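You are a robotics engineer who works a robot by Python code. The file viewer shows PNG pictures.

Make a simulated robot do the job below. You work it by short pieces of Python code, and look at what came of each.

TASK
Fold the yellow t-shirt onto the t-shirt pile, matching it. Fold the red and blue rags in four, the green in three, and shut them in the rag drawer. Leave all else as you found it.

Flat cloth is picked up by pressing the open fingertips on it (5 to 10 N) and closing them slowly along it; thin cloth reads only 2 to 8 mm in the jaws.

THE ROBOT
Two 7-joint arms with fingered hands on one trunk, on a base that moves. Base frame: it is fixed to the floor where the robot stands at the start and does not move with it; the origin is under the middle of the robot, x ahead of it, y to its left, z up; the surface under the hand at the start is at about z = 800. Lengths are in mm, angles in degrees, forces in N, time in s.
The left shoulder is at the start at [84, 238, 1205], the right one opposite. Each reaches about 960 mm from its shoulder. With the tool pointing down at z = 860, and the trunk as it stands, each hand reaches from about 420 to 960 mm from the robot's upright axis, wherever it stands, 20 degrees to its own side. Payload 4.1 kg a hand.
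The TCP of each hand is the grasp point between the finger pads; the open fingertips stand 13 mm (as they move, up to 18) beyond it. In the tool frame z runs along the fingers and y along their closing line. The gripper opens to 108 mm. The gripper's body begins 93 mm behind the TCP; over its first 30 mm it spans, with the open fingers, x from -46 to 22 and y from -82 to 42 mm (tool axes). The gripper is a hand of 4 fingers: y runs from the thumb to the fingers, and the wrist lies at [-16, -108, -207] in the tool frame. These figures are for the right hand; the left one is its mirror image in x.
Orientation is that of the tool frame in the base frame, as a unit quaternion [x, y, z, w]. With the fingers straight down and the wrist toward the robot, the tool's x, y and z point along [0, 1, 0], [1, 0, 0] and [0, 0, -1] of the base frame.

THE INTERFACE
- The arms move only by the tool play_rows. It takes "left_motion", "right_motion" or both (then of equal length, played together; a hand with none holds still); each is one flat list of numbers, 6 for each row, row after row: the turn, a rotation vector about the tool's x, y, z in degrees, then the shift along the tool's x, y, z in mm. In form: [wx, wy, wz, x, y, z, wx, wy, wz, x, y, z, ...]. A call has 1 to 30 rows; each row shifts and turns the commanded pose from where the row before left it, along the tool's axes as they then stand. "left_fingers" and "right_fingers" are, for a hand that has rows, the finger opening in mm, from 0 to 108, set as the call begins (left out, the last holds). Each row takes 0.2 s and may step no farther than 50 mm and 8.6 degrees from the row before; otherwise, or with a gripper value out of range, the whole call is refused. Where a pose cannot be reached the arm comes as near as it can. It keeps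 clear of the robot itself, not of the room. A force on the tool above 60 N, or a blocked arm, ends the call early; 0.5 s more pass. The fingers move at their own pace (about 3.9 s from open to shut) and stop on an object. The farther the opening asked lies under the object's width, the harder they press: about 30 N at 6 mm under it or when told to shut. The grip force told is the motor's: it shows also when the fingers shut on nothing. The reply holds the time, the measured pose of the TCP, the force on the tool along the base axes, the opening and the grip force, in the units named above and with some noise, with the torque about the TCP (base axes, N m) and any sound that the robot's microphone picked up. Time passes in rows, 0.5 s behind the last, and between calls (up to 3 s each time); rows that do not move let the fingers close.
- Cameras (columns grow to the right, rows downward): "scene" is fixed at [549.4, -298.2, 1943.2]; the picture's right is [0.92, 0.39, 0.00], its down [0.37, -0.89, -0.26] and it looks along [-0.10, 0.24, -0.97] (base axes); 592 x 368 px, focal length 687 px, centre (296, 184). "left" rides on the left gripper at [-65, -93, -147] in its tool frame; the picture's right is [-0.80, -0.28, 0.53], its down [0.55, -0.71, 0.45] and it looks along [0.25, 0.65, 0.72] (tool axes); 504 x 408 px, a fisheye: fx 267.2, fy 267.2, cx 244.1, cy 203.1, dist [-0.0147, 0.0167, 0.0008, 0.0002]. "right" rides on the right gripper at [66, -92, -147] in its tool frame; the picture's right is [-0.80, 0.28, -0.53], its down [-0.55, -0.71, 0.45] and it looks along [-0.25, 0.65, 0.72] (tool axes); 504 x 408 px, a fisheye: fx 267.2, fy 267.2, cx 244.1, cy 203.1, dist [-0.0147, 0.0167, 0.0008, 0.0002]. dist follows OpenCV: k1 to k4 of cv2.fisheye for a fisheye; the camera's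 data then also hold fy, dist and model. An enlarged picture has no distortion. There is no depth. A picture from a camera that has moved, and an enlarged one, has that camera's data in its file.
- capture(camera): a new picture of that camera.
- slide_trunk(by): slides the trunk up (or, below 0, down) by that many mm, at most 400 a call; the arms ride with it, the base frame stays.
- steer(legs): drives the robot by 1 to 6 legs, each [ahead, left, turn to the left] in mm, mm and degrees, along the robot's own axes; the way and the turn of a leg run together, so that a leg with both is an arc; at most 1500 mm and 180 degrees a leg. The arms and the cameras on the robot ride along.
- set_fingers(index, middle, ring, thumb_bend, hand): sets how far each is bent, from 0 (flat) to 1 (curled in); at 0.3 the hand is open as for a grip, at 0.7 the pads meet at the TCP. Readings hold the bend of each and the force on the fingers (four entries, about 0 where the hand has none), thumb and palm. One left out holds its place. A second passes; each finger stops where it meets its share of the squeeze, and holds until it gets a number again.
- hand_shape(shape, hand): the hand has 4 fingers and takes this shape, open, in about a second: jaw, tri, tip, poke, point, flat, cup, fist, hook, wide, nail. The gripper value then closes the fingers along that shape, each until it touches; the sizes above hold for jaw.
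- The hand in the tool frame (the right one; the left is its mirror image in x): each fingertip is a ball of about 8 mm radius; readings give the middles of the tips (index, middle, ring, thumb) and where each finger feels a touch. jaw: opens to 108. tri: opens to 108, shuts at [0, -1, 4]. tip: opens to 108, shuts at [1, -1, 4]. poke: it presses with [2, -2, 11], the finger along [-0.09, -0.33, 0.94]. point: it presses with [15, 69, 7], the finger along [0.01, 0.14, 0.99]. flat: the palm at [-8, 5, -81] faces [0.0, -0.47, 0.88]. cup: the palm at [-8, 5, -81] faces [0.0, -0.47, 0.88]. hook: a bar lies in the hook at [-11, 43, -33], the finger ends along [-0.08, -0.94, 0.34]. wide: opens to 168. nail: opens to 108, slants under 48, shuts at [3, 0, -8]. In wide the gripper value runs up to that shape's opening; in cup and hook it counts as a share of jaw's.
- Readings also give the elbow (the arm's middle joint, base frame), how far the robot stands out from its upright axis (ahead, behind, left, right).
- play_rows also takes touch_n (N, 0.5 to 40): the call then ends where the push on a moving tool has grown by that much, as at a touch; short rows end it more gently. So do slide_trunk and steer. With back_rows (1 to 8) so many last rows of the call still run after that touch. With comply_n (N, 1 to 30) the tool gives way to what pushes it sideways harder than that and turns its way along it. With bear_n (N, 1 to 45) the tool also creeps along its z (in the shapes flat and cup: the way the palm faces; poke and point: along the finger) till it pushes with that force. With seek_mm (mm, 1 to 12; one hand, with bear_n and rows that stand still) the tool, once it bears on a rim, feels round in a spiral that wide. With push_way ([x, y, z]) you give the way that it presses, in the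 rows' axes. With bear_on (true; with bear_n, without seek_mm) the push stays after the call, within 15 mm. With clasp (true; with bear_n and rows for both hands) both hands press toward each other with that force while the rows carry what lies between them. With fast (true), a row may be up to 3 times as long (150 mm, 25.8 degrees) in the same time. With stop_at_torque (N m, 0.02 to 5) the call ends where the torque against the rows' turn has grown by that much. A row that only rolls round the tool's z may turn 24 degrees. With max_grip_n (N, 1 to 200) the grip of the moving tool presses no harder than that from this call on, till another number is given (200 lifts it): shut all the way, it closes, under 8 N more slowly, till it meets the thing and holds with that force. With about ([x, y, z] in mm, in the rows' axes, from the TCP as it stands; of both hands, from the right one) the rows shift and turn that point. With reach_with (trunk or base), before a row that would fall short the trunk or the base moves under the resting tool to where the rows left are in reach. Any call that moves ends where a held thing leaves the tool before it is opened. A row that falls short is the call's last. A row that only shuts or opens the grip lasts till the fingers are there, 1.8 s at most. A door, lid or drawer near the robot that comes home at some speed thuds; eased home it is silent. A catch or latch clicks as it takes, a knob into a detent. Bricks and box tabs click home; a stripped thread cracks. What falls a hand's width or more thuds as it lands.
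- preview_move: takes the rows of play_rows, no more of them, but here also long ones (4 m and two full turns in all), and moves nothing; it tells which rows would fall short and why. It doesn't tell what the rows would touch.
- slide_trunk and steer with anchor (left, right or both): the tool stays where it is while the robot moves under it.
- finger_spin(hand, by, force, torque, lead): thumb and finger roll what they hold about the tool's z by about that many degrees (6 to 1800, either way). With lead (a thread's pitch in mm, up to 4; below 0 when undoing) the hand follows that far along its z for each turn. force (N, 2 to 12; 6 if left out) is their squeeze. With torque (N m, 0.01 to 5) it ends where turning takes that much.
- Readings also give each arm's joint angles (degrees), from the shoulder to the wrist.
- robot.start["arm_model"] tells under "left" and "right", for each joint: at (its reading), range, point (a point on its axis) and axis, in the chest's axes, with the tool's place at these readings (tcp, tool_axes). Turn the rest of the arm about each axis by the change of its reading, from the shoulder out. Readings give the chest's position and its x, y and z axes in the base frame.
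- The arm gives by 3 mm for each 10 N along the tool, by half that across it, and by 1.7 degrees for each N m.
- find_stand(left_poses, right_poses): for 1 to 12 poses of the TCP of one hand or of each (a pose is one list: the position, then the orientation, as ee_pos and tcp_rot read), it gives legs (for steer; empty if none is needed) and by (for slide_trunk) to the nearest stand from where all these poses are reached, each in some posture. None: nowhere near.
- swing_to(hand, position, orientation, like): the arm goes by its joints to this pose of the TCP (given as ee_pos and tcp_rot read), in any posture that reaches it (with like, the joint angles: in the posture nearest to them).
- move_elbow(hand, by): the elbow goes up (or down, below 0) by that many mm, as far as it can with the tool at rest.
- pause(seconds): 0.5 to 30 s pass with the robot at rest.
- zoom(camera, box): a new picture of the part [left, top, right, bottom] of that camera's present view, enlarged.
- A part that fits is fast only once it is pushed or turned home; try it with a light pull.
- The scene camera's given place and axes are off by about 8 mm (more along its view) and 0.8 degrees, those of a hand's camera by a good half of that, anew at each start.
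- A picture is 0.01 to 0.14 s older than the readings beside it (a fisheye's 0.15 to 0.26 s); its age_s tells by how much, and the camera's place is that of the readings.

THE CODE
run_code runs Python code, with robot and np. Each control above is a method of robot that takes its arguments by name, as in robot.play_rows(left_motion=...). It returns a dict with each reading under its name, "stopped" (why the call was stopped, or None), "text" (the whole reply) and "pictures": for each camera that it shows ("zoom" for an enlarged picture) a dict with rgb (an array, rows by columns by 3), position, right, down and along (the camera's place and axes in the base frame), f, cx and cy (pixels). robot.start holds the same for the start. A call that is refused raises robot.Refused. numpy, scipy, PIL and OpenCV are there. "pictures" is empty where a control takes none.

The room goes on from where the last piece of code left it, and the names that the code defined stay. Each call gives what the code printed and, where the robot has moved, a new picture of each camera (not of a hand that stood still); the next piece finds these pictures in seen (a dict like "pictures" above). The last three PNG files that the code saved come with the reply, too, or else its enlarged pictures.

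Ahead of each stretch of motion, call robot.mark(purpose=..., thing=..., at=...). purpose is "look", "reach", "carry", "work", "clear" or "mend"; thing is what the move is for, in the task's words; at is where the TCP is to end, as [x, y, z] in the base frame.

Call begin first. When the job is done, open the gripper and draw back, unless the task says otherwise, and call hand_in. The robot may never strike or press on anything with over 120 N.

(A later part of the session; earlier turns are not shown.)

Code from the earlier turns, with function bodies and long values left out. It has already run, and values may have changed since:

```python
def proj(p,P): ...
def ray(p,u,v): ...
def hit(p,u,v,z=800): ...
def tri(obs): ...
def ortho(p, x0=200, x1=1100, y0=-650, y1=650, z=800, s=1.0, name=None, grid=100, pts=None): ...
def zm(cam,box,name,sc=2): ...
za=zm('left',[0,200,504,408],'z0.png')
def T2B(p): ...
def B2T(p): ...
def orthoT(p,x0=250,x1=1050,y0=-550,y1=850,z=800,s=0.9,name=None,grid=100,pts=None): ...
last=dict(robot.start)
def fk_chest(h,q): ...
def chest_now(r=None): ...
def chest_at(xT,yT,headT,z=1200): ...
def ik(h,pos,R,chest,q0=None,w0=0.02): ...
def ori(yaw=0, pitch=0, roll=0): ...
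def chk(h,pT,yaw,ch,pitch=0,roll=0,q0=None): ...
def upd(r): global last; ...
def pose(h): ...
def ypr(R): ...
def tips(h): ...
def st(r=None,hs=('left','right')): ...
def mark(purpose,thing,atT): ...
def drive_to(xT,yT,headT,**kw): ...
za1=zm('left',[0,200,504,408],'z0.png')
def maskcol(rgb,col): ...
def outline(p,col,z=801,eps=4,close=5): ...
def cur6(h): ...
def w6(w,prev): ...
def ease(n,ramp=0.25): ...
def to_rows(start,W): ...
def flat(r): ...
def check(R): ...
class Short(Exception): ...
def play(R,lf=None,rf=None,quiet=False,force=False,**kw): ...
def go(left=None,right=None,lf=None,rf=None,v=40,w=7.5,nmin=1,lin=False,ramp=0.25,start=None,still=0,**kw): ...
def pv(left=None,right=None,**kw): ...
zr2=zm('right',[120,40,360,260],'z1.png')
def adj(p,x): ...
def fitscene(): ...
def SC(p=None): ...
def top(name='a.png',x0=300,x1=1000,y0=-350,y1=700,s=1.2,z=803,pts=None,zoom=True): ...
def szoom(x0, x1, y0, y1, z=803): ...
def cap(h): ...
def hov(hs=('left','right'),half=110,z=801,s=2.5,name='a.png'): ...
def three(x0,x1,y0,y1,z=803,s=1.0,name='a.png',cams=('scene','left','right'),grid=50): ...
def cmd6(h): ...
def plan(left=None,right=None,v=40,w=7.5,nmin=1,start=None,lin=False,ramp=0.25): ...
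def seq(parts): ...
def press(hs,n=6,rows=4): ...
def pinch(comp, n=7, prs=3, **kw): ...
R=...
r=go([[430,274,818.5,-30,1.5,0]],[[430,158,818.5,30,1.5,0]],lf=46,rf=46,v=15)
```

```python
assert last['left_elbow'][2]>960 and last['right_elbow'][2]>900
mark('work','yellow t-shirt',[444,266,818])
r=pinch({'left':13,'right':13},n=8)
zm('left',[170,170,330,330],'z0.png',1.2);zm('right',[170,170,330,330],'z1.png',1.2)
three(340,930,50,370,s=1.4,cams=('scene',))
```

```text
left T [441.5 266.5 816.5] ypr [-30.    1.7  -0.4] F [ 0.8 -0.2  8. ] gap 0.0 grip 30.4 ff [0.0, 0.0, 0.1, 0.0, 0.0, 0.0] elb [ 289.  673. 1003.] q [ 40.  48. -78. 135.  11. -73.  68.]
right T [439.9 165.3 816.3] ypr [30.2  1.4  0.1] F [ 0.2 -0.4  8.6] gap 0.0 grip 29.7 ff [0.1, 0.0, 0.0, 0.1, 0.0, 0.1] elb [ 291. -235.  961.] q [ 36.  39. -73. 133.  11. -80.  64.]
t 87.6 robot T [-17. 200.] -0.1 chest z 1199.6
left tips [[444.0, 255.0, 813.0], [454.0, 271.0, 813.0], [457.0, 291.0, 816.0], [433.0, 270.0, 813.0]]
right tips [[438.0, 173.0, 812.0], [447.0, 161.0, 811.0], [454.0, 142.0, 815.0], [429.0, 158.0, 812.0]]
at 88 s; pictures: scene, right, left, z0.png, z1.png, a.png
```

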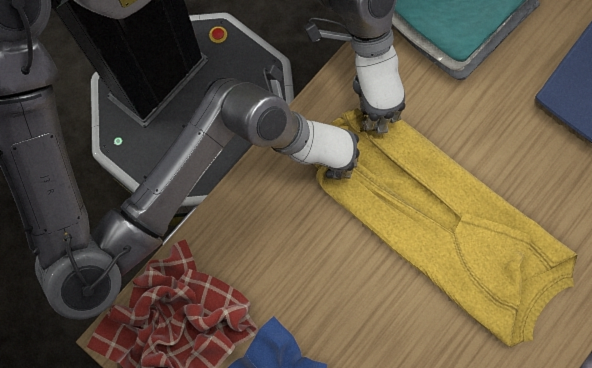

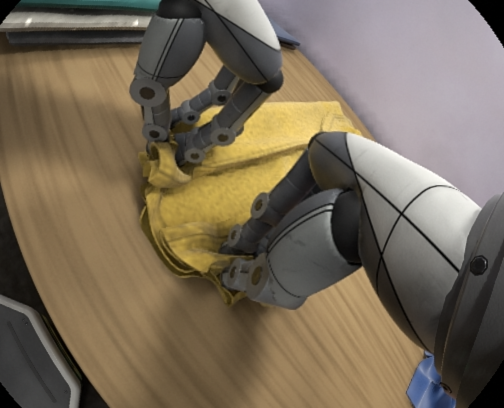

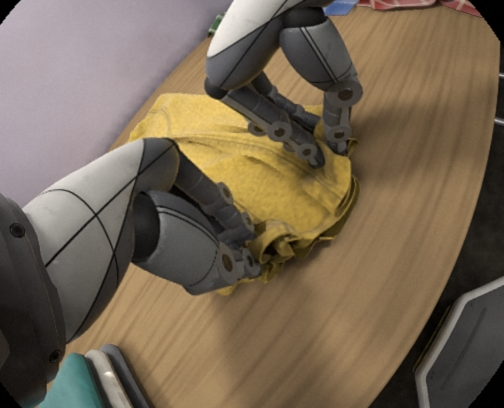

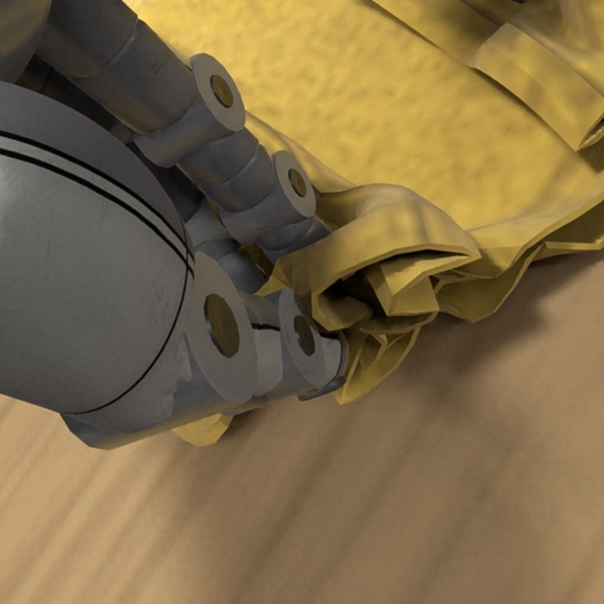

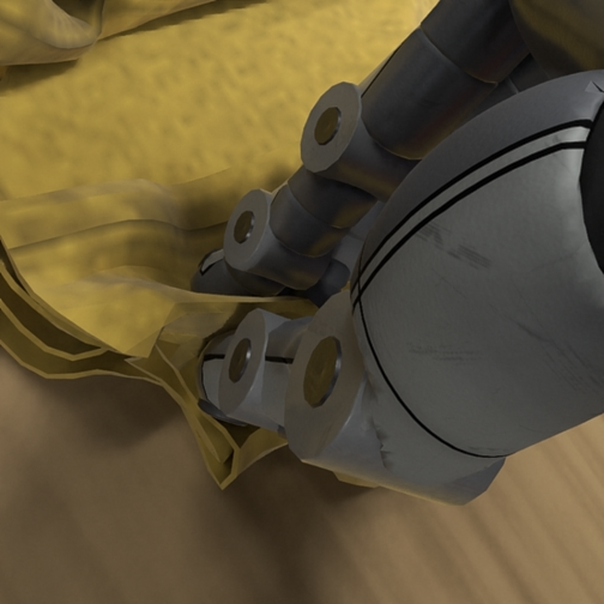

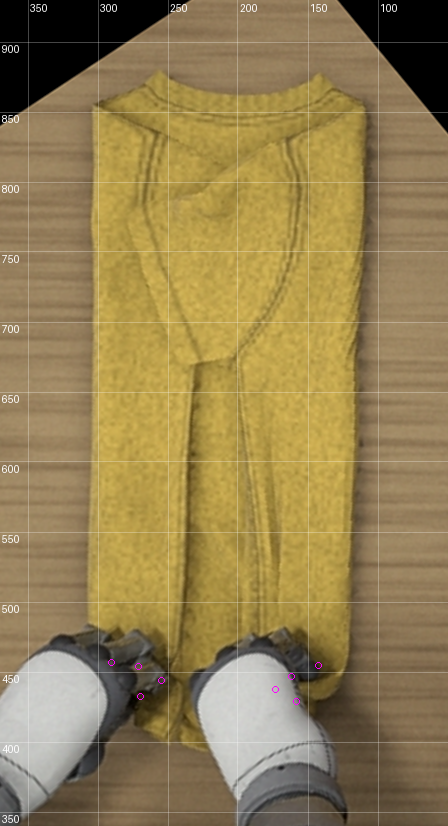

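```python
xs=[(485,872),(558,945),(633,987),(712,952),(778,888),(814,839)]
L=[[x,267-9*i/5+1.5,z,-30+5*i/5,1.5,0] for i,(x,z) in enumerate(xs)]
Rr=[[x,165-9*i/5-1.5,z,30-5*i/5,1.5,0] for i,(x,z) in enumerate(xs)]
mark('work','yellow t-shirt',L[-1][:3])
r=go(L,Rr,v=28)
three(560,930,50,370,s=1.6,cams=('scene','left','right'))
```

```text
left T [813.8 259.1 837.6] ypr [-25.2   1.    0. ] F [0.3 0.6 1.3] gap 0.0 grip 29.6 ff [0.0, 0.0, 0.0, 0.1, 0.0, 0.0] elb [ 427.  504. 1087.] q [ 67.  26. -69.  63.  54. -47.  32.]
right T [814.7 153.4 840.7] ypr [25.2  1.8  0. ] F [0.5 1.3 2. ] gap 0.0 grip 29.7 ff [0.0, 0.0, 0.0, 0.0, 0.1, 0.0] elb [ 423.  -92. 1066.] q [ 64.  23. -61.  62.  48. -50.  30.]
t 94.1 robot T [-17. 200.] -0.1 chest z 1199.1
at 94 s; pictures: scene, right, left, a.png
```

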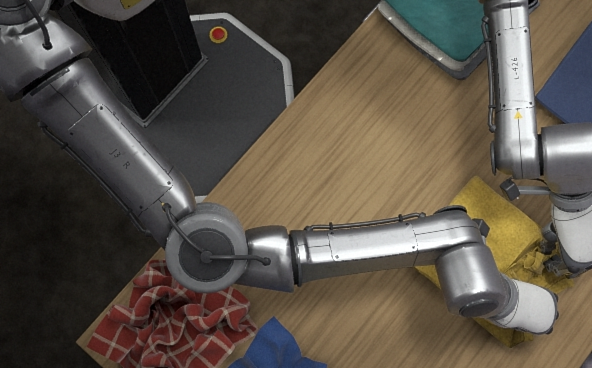

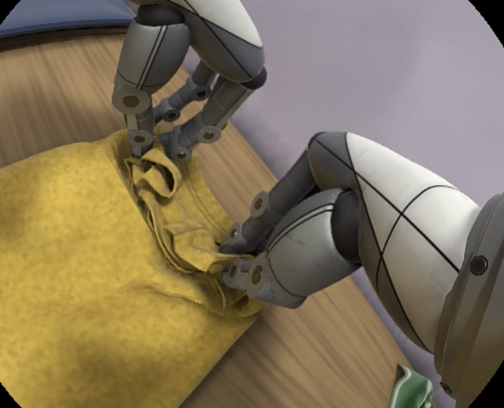

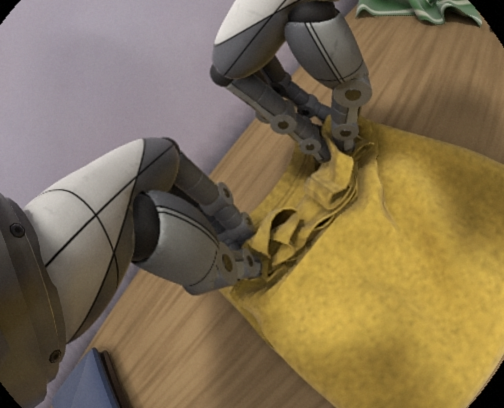

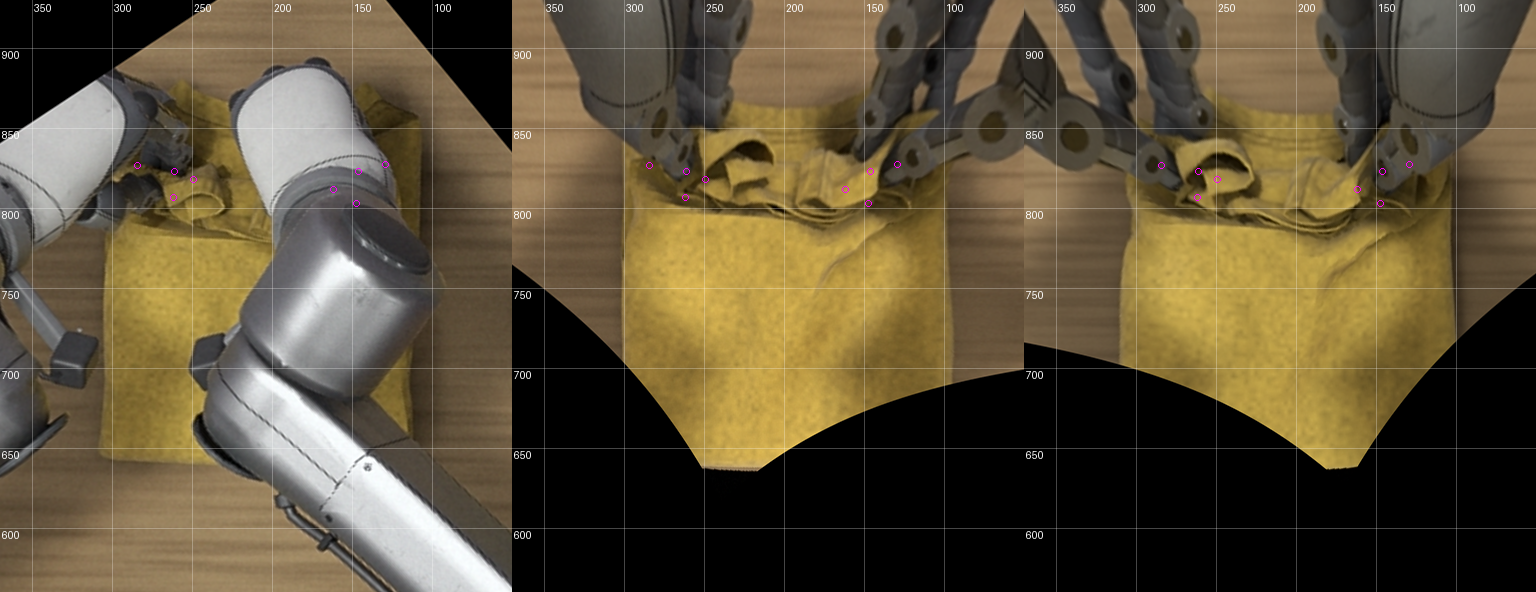

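```python
mark('work','yellow t-shirt',[808,260,834])
go([[808,260,834,-25,10,0]],[[808,152,835,25,10,0]],v=6,w=4,quiet=True)
mark('clear','yellow t-shirt',[830,270,900])
R=seq([dict(left=[[818,263,832.5,-24,15,0]],right=[[818,149,832.5,24,15,0]],nmin=4,ramp=0.01),
       dict(left=[[880,266,832,-22,15,0],[872,268,865,-24,12,0],[820,270,900,-28,5,0]],right=[[880,146,832,22,15,0],[872,144,865,24,12,0],[820,146,900,28,5,0]],v=14,ramp=0.1)])
r=play(R,lf=24,rf=24)
three(560,930,50,370,s=1.6,cams=('scene','left','right'))
zm('left',[200,170,400,370],'z0.png',1.6)
```

```text
left T [819.7 270.2 899.8] ypr [-28.    5.5   0.2] F [ 1.4  1.3 -0.6] gap 24.8 grip 0.0 ff [0.1, 0.0, 0.0, 0.1, 0.0, 0.0] elb [ 428.  540. 1119.] q [ 69.  33. -69.  71.  55. -45.  32.]
right T [819.7 145.9 899.4] ypr [28.1  5.2 -0.4] F [ 2.  -1.7 -0.9] gap 24.8 grip 0.2 ff [0.0, 0.2, 0.0, 0.0, 0.0, 0.1] elb [ 428. -122. 1094.] q [ 66.  28. -61.  69.  51. -51.  29.]
t 101.4 robot T [-17. 200.] -0.1 chest z 1199.6
at 101 s; pictures: scene, right, left, a.png, z0.png
```

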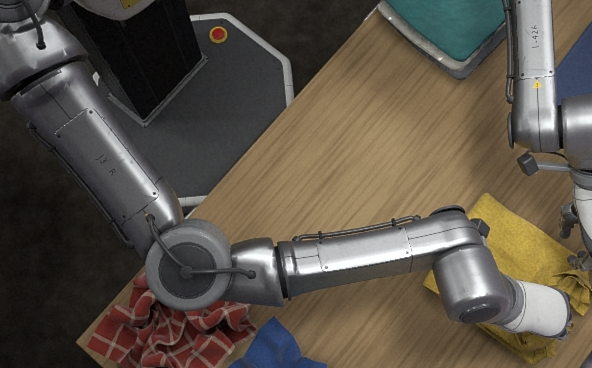

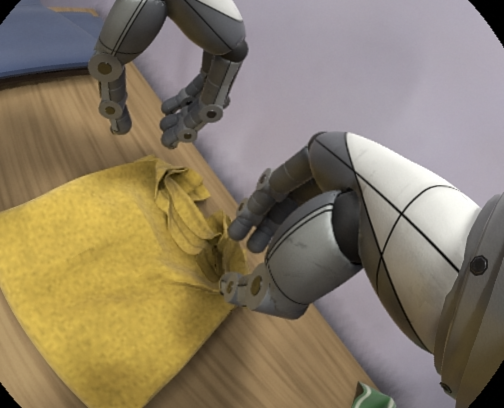

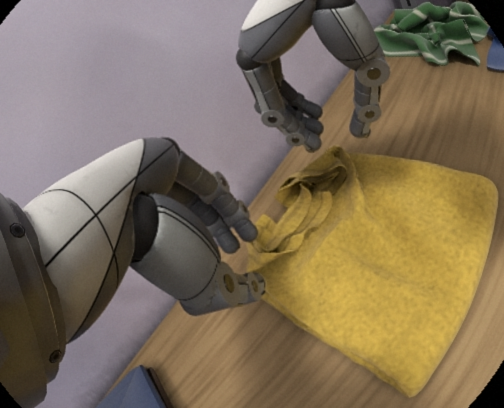

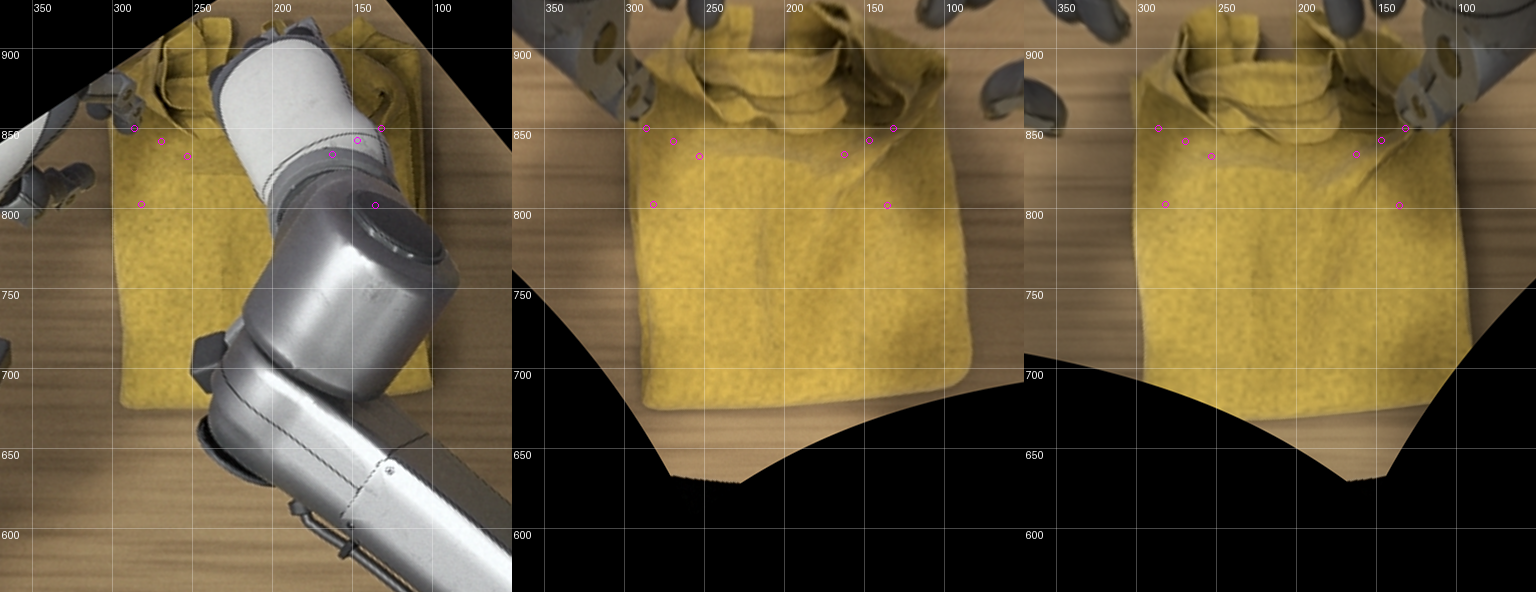

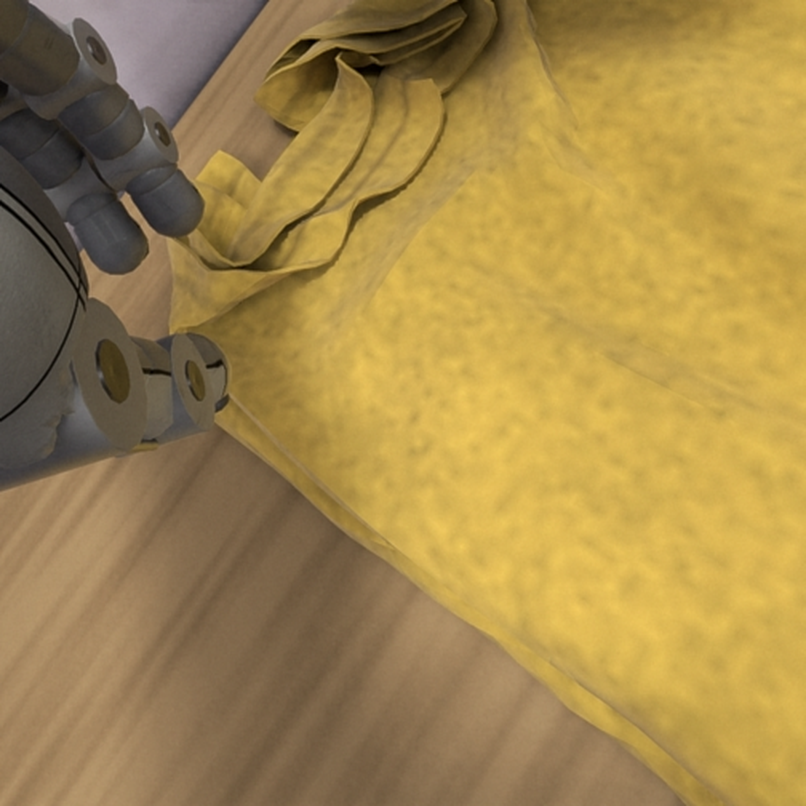

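```python
mark('reach','yellow t-shirt',[757,255,826])
r=go([[770,260,870,-26,2,0],[757,256,827,-25,1.5,0]],[[774,142,870,26,2,0],[763,140,827,25,1.5,0]],v=22)
press(['left','right'],4,4)
three(560,930,50,370,s=1.6,cams=('scene','left','right'))
# where is the neighbouring bench?
print('brush',B2T(tri([(za1,323/2,868/2),(zr2,405/2,216/2)])[0]))
print('disc',tri([(za,257/2,905/2),(zr2,296/2,42/2)]),B2T(tri([(za,257/2,905/2),(zr2,296/2,42/2)])[0]))
```

```text
left T [755.8 255.9 827.7] ypr [-25.1   1.3   0.2] F [1.4 1.  2.2] gap 24.8 grip 0.0 ff [0.0, 0.0, 0.1, 0.0, 0.0, 0.0] elb [ 408.  552. 1074.] q [ 62.  32. -72.  80.  44. -50.  45.]
right T [763.  141.2 827.6] ypr [25.2  1.7  0.3] F [0.  1.  2.4] gap 24.8 grip 0.0 ff [0.0, 0.0, 0.0, 0.0, 0.1, 0.0] elb [ 402. -145. 1048.] q [ 59.  30. -63.  78.  42. -53.  39.]
t 103.3 robot T [-17. 200.] -0.1 chest z 1198.8
left T [755.9 255.5 825.8] ypr [-25.1   1.3   0.2] F [0.7 0.6 1.9] gap 16.8 grip 1.8 ff [0.1, 0.0, 0.1, 0.1, 0.1, 0.1] elb [ 409.  551. 1073.] q [ 62.  32. -72.  80.  44. -50.  45.]
right T [763.1 140.7 826.3] ypr [25.2  1.7  0.3] F [1.4 1.2 1.2] gap 24.8 grip 0.0 ff [0.0, 0.0, 0.0, 0.0, 0.0, 0.0] elb [ 402. -145. 1047.] q [ 58.  30. -63.  78.  42. -53.  39.]
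t 104.6 robot T [-17. 200.] -0.1 chest z 1198.9
brush [ 503.99045888 -110.2090167  1255.2       ]
disc (array([ 329.7, 1980.1,  225.5]), array([3.3, 3.3])) [-249.7325835  1991.76598443  225.5       ]
at 105 s; pictures: scene, right, left, a.png
```

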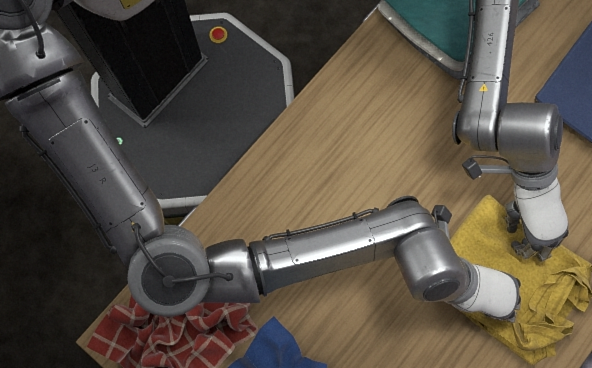

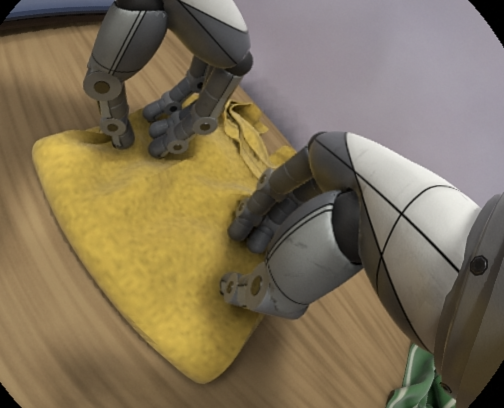

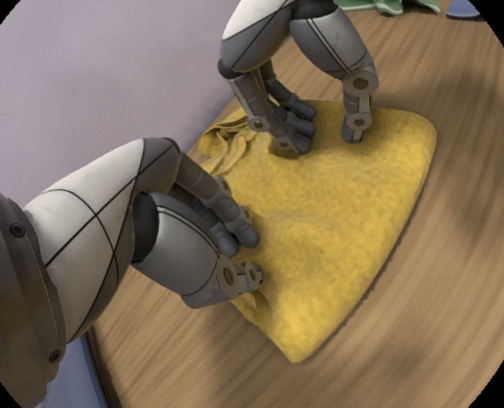

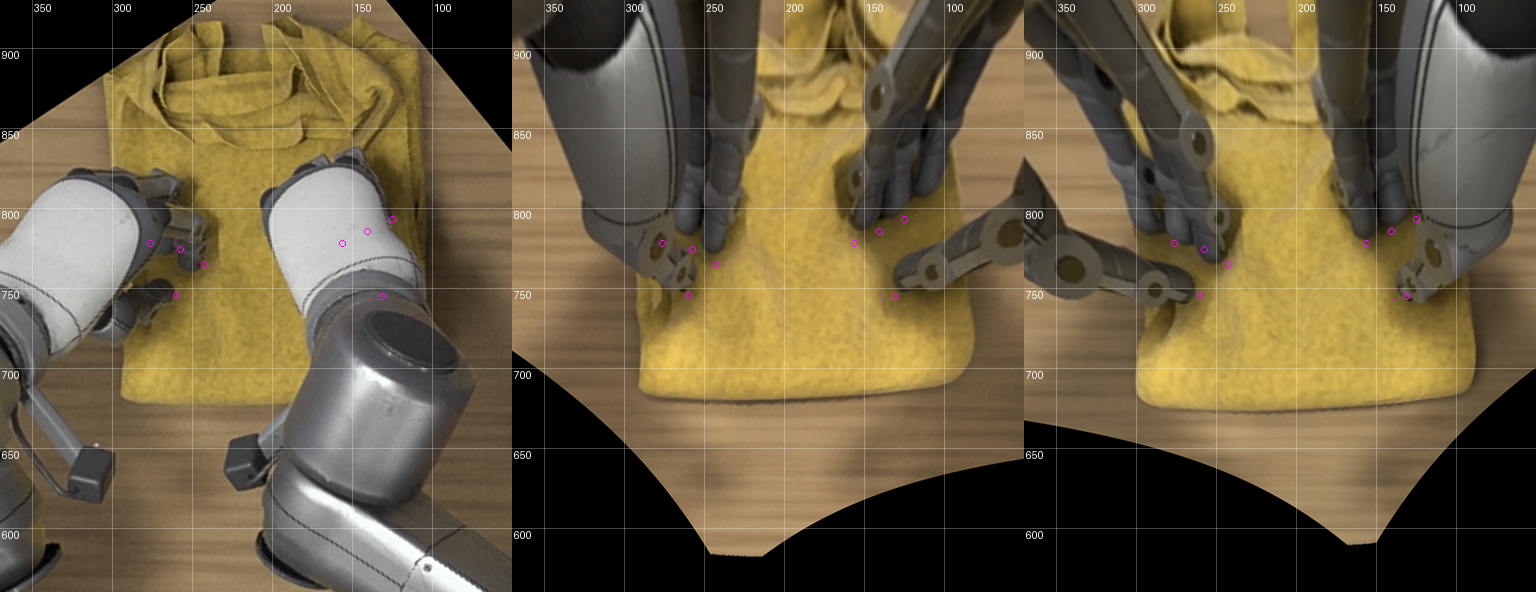

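```python
mark('carry','yellow t-shirt',[356,262,824])
c=cmd6('left'); d=cmd6('right')
R,W=plan([[c[0]-100,c[1]+6,c[2]-1,-22,1.5,0]],[[d[0]-107,d[1]+6,d[2]-1,28,1.5,0]],v=18)
r=play(R,bear_n=5)
three(460,830,50,370,s=1.6,cams=('scene','left','right'))
```

```text
left T [655.9 261.  821.6] ypr [-22.1   1.7  -0.3] F [3.1 1.2 5.7] gap 12.8 grip 0.0 ff [0.0, 0.0, 0.0, 0.0, 0.0, 0.0] elb [ 367.  606. 1038.] q [ 53.  39. -70. 102.  30. -61.  59.]
right T [656.2 147.2 821.6] ypr [27.8  1.4  0.1] F [3.2 0.2 6.3] gap 24.8 grip 0.0 ff [0.0, 0.1, 0.1, 0.0, 0.1, 0.1] elb [ 361. -197. 1014.] q [ 50.  36. -63. 101.  32. -62.  48.]
t 107.2 robot T [-17. 200.] -0.1 chest z 1198.9
at 107 s; pictures: scene, right, left, a.png
```

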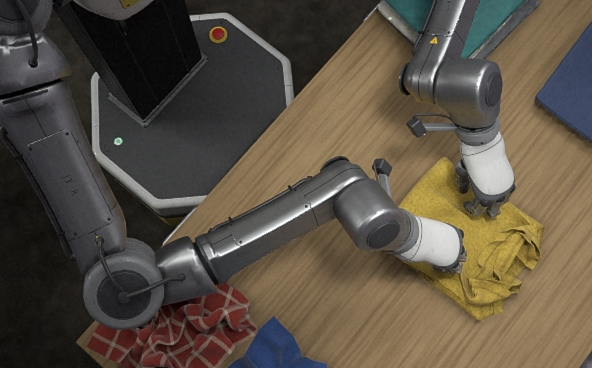

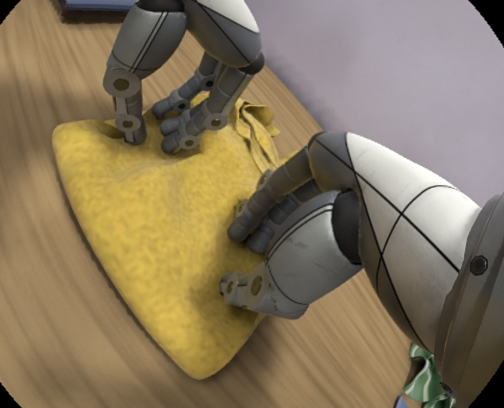

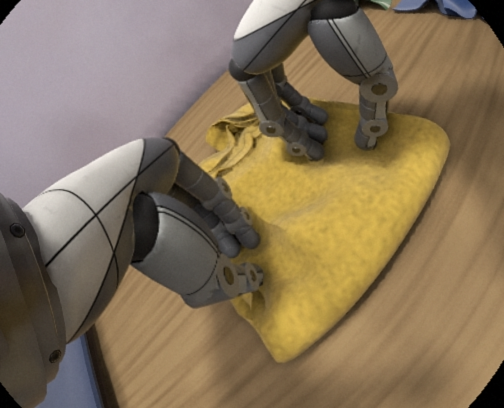

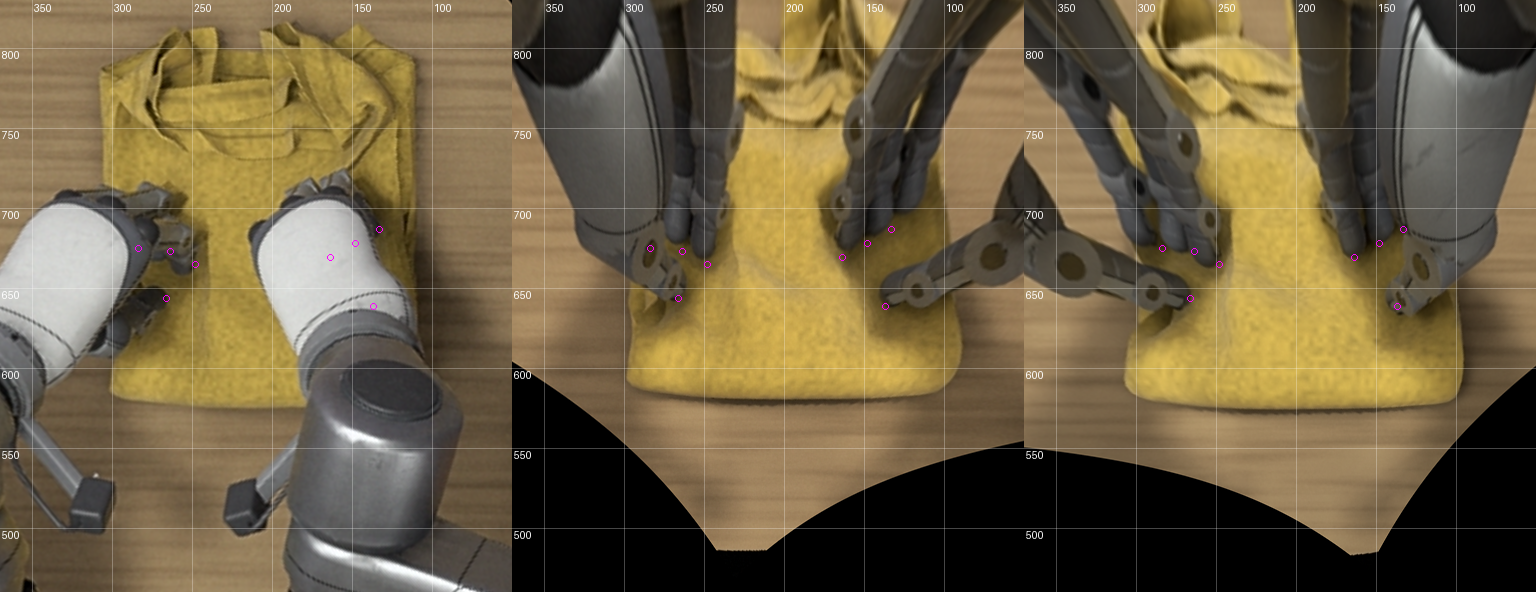

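```python
r=upd(robot.steer(legs=[[-300,0,0]])); st(r)
three(200,560,50,370,s=1.6,cams=('scene','left','right'))
zm('left',[250,100,504,408],'z0.png',2)
zm('right',[0,100,254,408],'z1.png',2)
```

```text
left T [355.1 260.  821.5] ypr [-22.2   1.7  -0.3] F [0.8 0.5 5.1] gap 12.0 grip 0.4 ff [0.0, 0.0, 0.0, 0.1, 0.1, 0.0] elb [  67.  605. 1039.] q [ 53.  39. -70. 102.  30. -61.  59.]
right T [355.3 146.2 821.4] ypr [27.8  1.2  0.1] F [0.7 1.1 4.9] gap 24.0 grip 0.2 ff [0.0, 0.1, 0.0, 0.1, 0.0, 0.0] elb [  61. -198. 1014.] q [ 50.  36. -63. 101.  32. -62.  48.]
t 109.7 robot T [-316.  197.] 0.1 chest z 1198.9
at 110 s; pictures: scene, right, left, a.png, z0.png, z1.png
```

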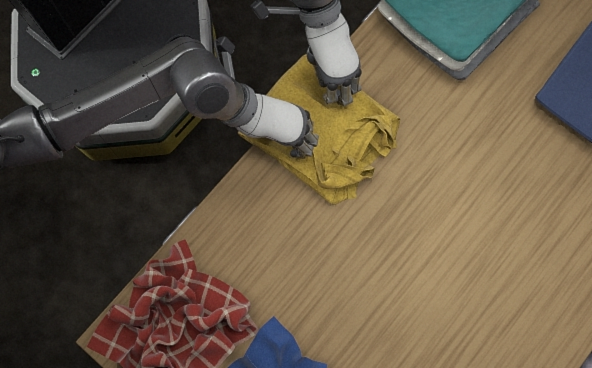

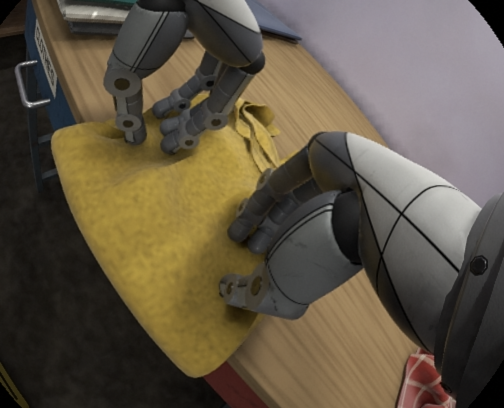

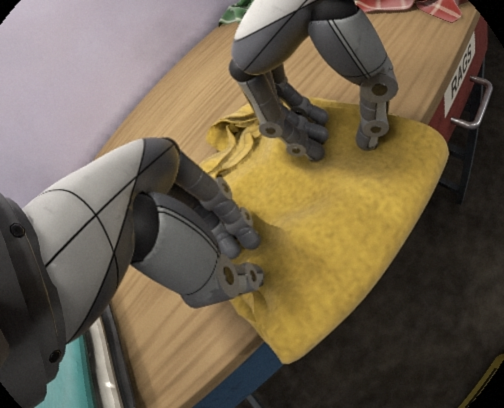

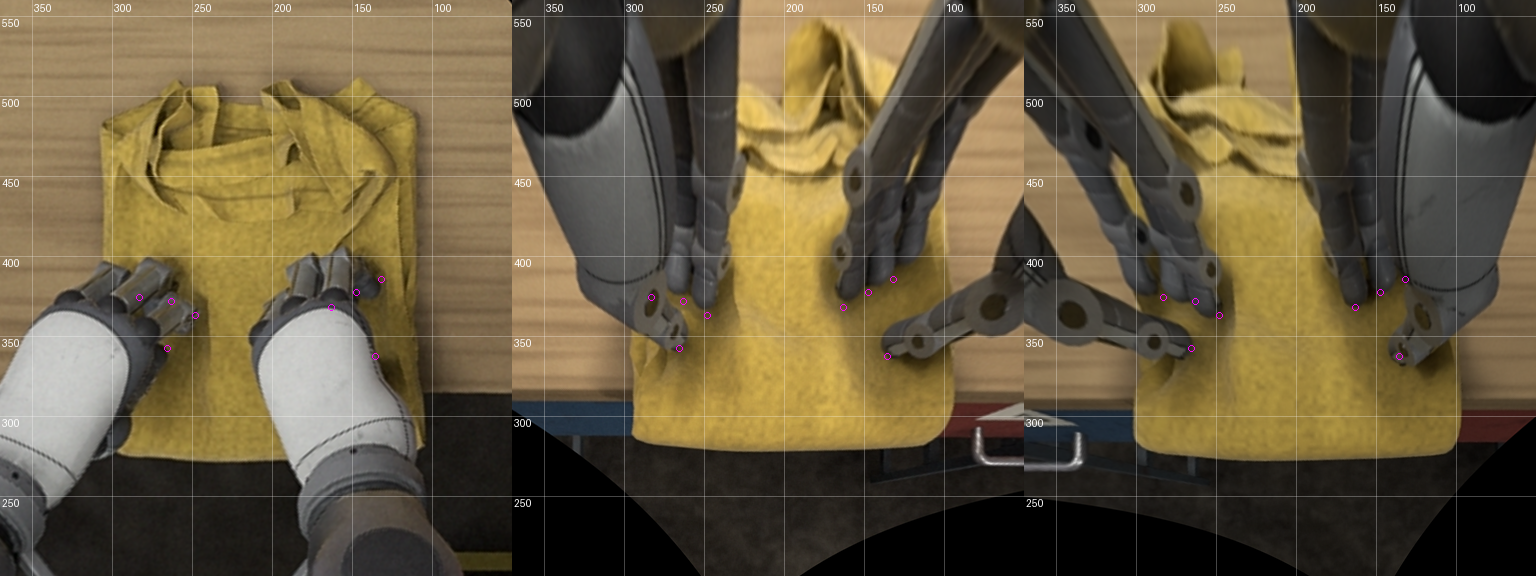

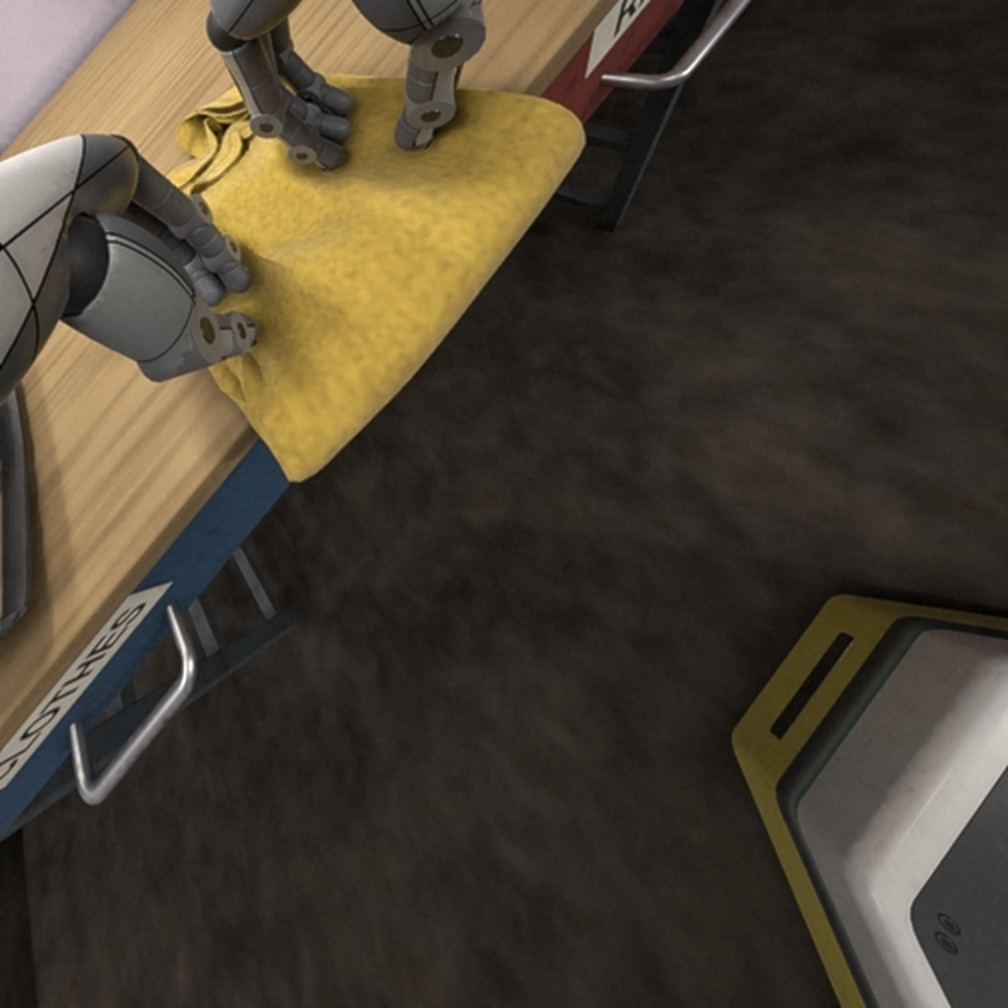

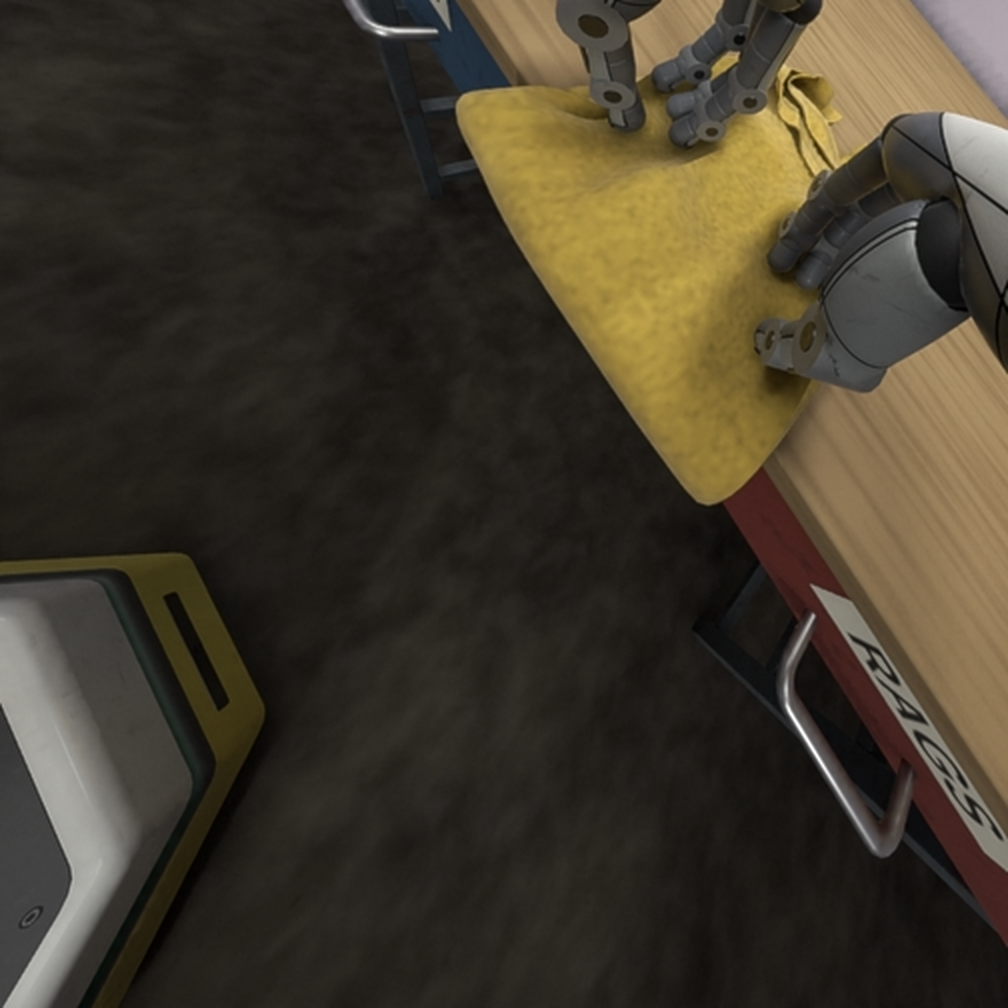

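```python
HL=robot.zoom(camera='left',box=[420,20,504,140])['pictures']['zoom']; HR=robot.zoom(camera='right',box=[0,100,254,408])['pictures']['zoom']
mark('reach','yellow t-shirt',[262,270,810])
L=[[352,261,850,-22,4,0],[300,268,858,-17,28,0],[258,273,832,-13,52,0],[262,273,811,-12,60,0]]
Rr=[[352,145,850,26,4,0],[300,137,858,18,28,0],[258,130,832,13,52,0],[262,130,811,12,60,0]]
r=go(L,Rr,lf=60,rf=60,v=25)
print(tips('left').round(),tips('right').round())
```

```text
left T [262.7 273.6 813. ] ypr [-12.3  60.    0.1] F [0.9 1.9 3.6] gap 59.6 grip 0.0 ff [0.0, 0.1, 0.1, 0.1, 0.0, 0.1] elb [-129.  620.  884.] q [ 16.  34. -61.  95. -83. -51. 117.]
right T [263.5 129.8 812.2] ypr [11.6 59.8  0.3] F [-0.2 -0.4  1.3] gap 57.6 grip 0.0 ff [0.0, 0.1, 0.0, 0.1, 0.1, 0.1] elb [-162. -198.  858.] q [  9.  28. -52.  95. -89. -43. 115.]
t 113.4 robot T [-316.  197.] 0.1 chest z 1199.3
[[283. 259. 844.]
 [287. 278. 844.]
 [287. 298. 846.]
 [247. 281. 778.]] [[283. 143. 842.]
 [287. 124. 843.]
 [287. 106. 845.]
 [248. 123. 778.]]
at 113 s; pictures: scene, right, left, 181_zoom.png, 182_zoom.png
```

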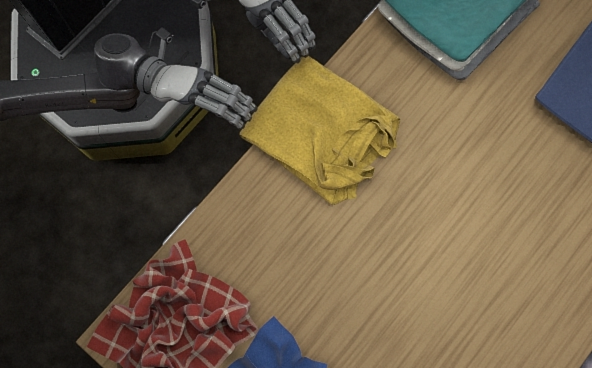

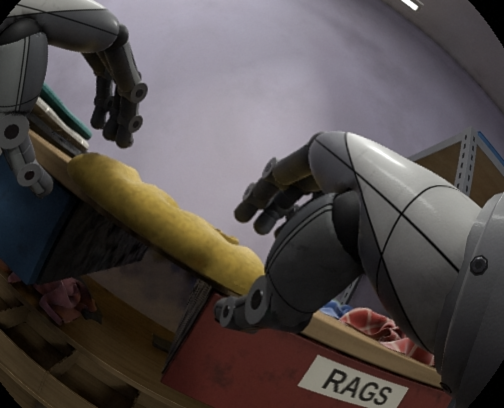

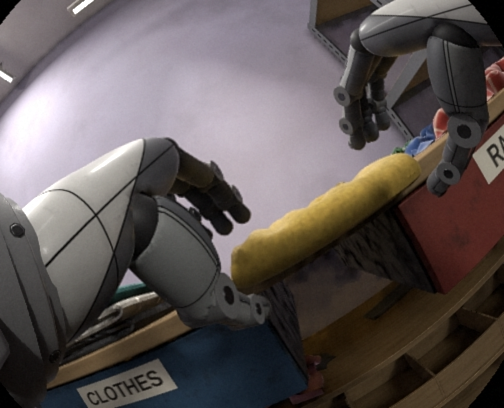

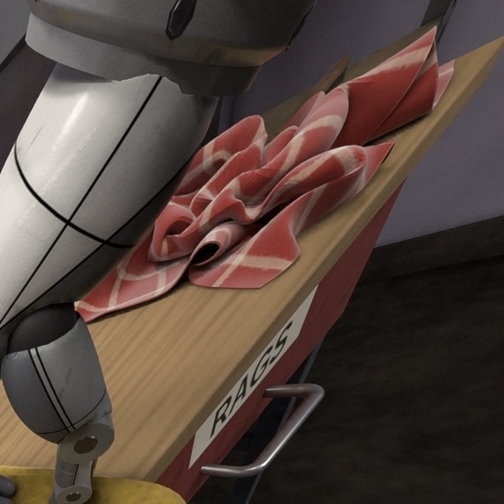

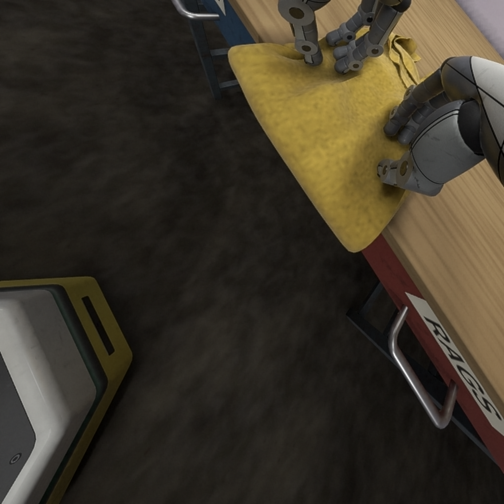

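```python
S3=dict(seen)
HR2=zm('right',[150,250,504,408],'z0.png',2)
HL2=zm('left',[330,80,504,320],'z1.png',2)
orthoT(szoom(250,530,90,320),240,540,70,340,815,3,name='a.png',grid=20,pts=np.vstack([tips('left'),tips('right')]))
```

```text
at 113 s; pictures: z0.png, z1.png, a.png
```

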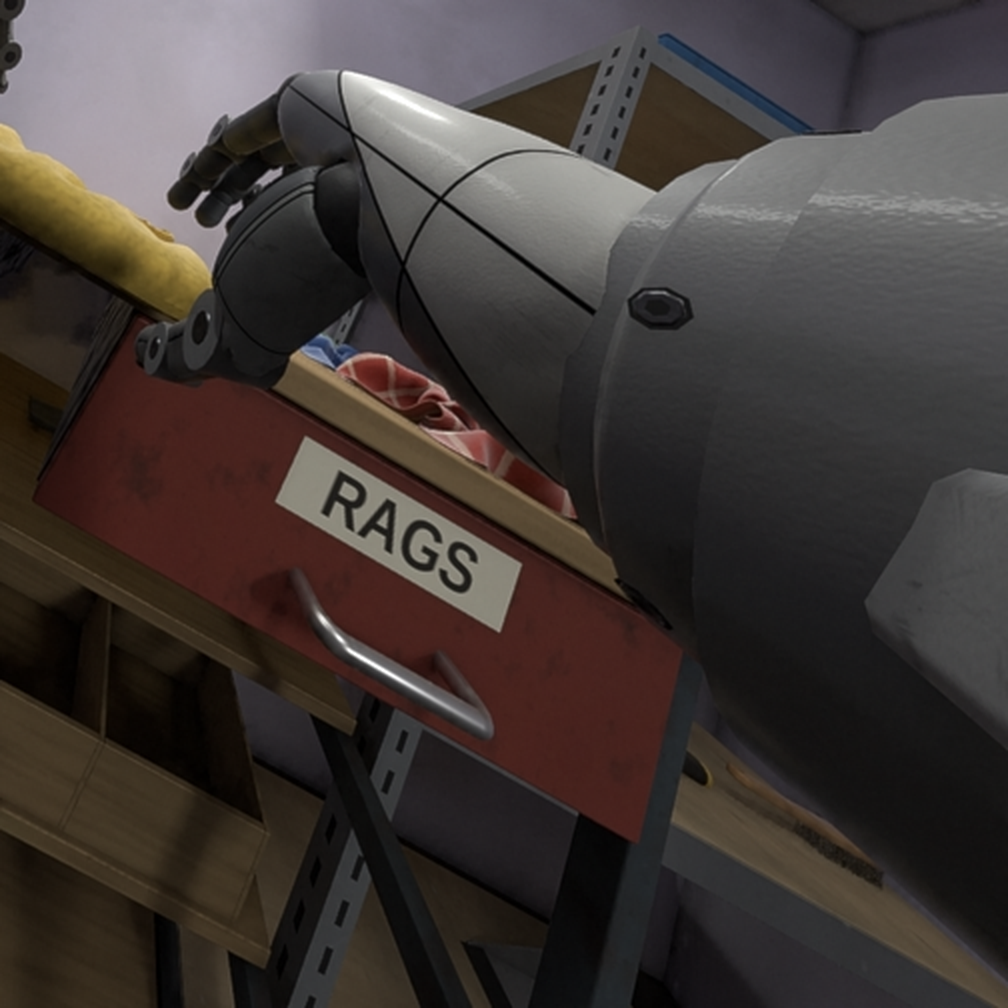

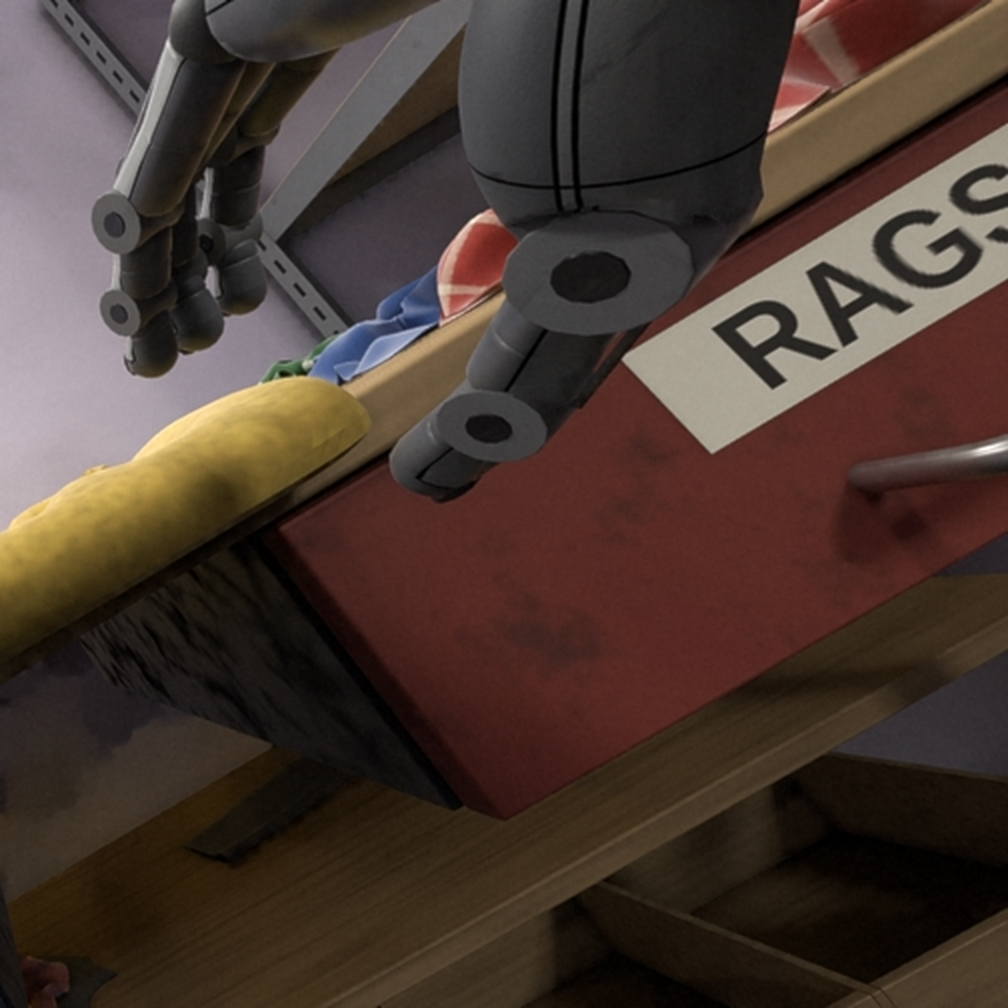

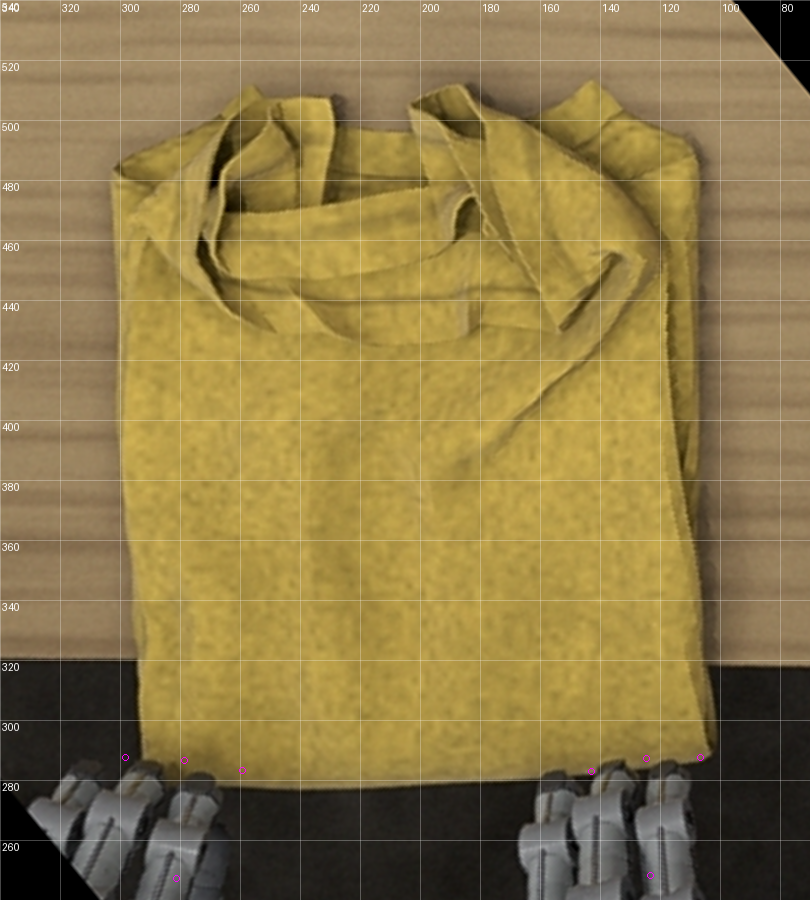

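```python
mark('reach','yellow t-shirt',[300,265,812])
go([[300,265,812.5,-13,60,0]],[[302,132,812,13,60,0]],v=12,start={h:cur6(h) for h in ('left','right')},quiet=True)
r=upd(robot.play_rows(left_motion=[0]*6*9,right_motion=[0]*6*9,left_fingers=0,right_fingers=0)); st(r)
print(tips('left').round(),tips('right').round())
```

```text
left T [300.4 265.1 813.9] ypr [-12.6  60.2   0.1] F [1.9 0.6 5.9] gap 0.0 grip 30.0 ff [0.0, 0.0, 0.0, 0.1, 0.0, 0.0] elb [-102.  606.  887.] q [ 20.  32. -60.  90. -82. -48. 120.]
right T [301.6 132.2 814.3] ypr [12.9 60.6  0.1] F [-0.6 -0.5  4.1] gap 0.0 grip 29.5 ff [0.1, 0.0, 0.0, 0.1, 0.1, 0.0] elb [-131. -192.  865.] q [ 14.  28. -51.  89. -89. -41. 120.]
t 119.7 robot T [-316.  197.] 0.1 chest z 1199.3
[[307. 253. 817.]
 [310. 276. 817.]
 [306. 293. 814.]
 [298. 265. 803.]] [[306. 144. 815.]
 [313. 123. 817.]
 [310. 106. 815.]
 [299. 132. 801.]]
at 120 s; pictures: scene, right, left
```

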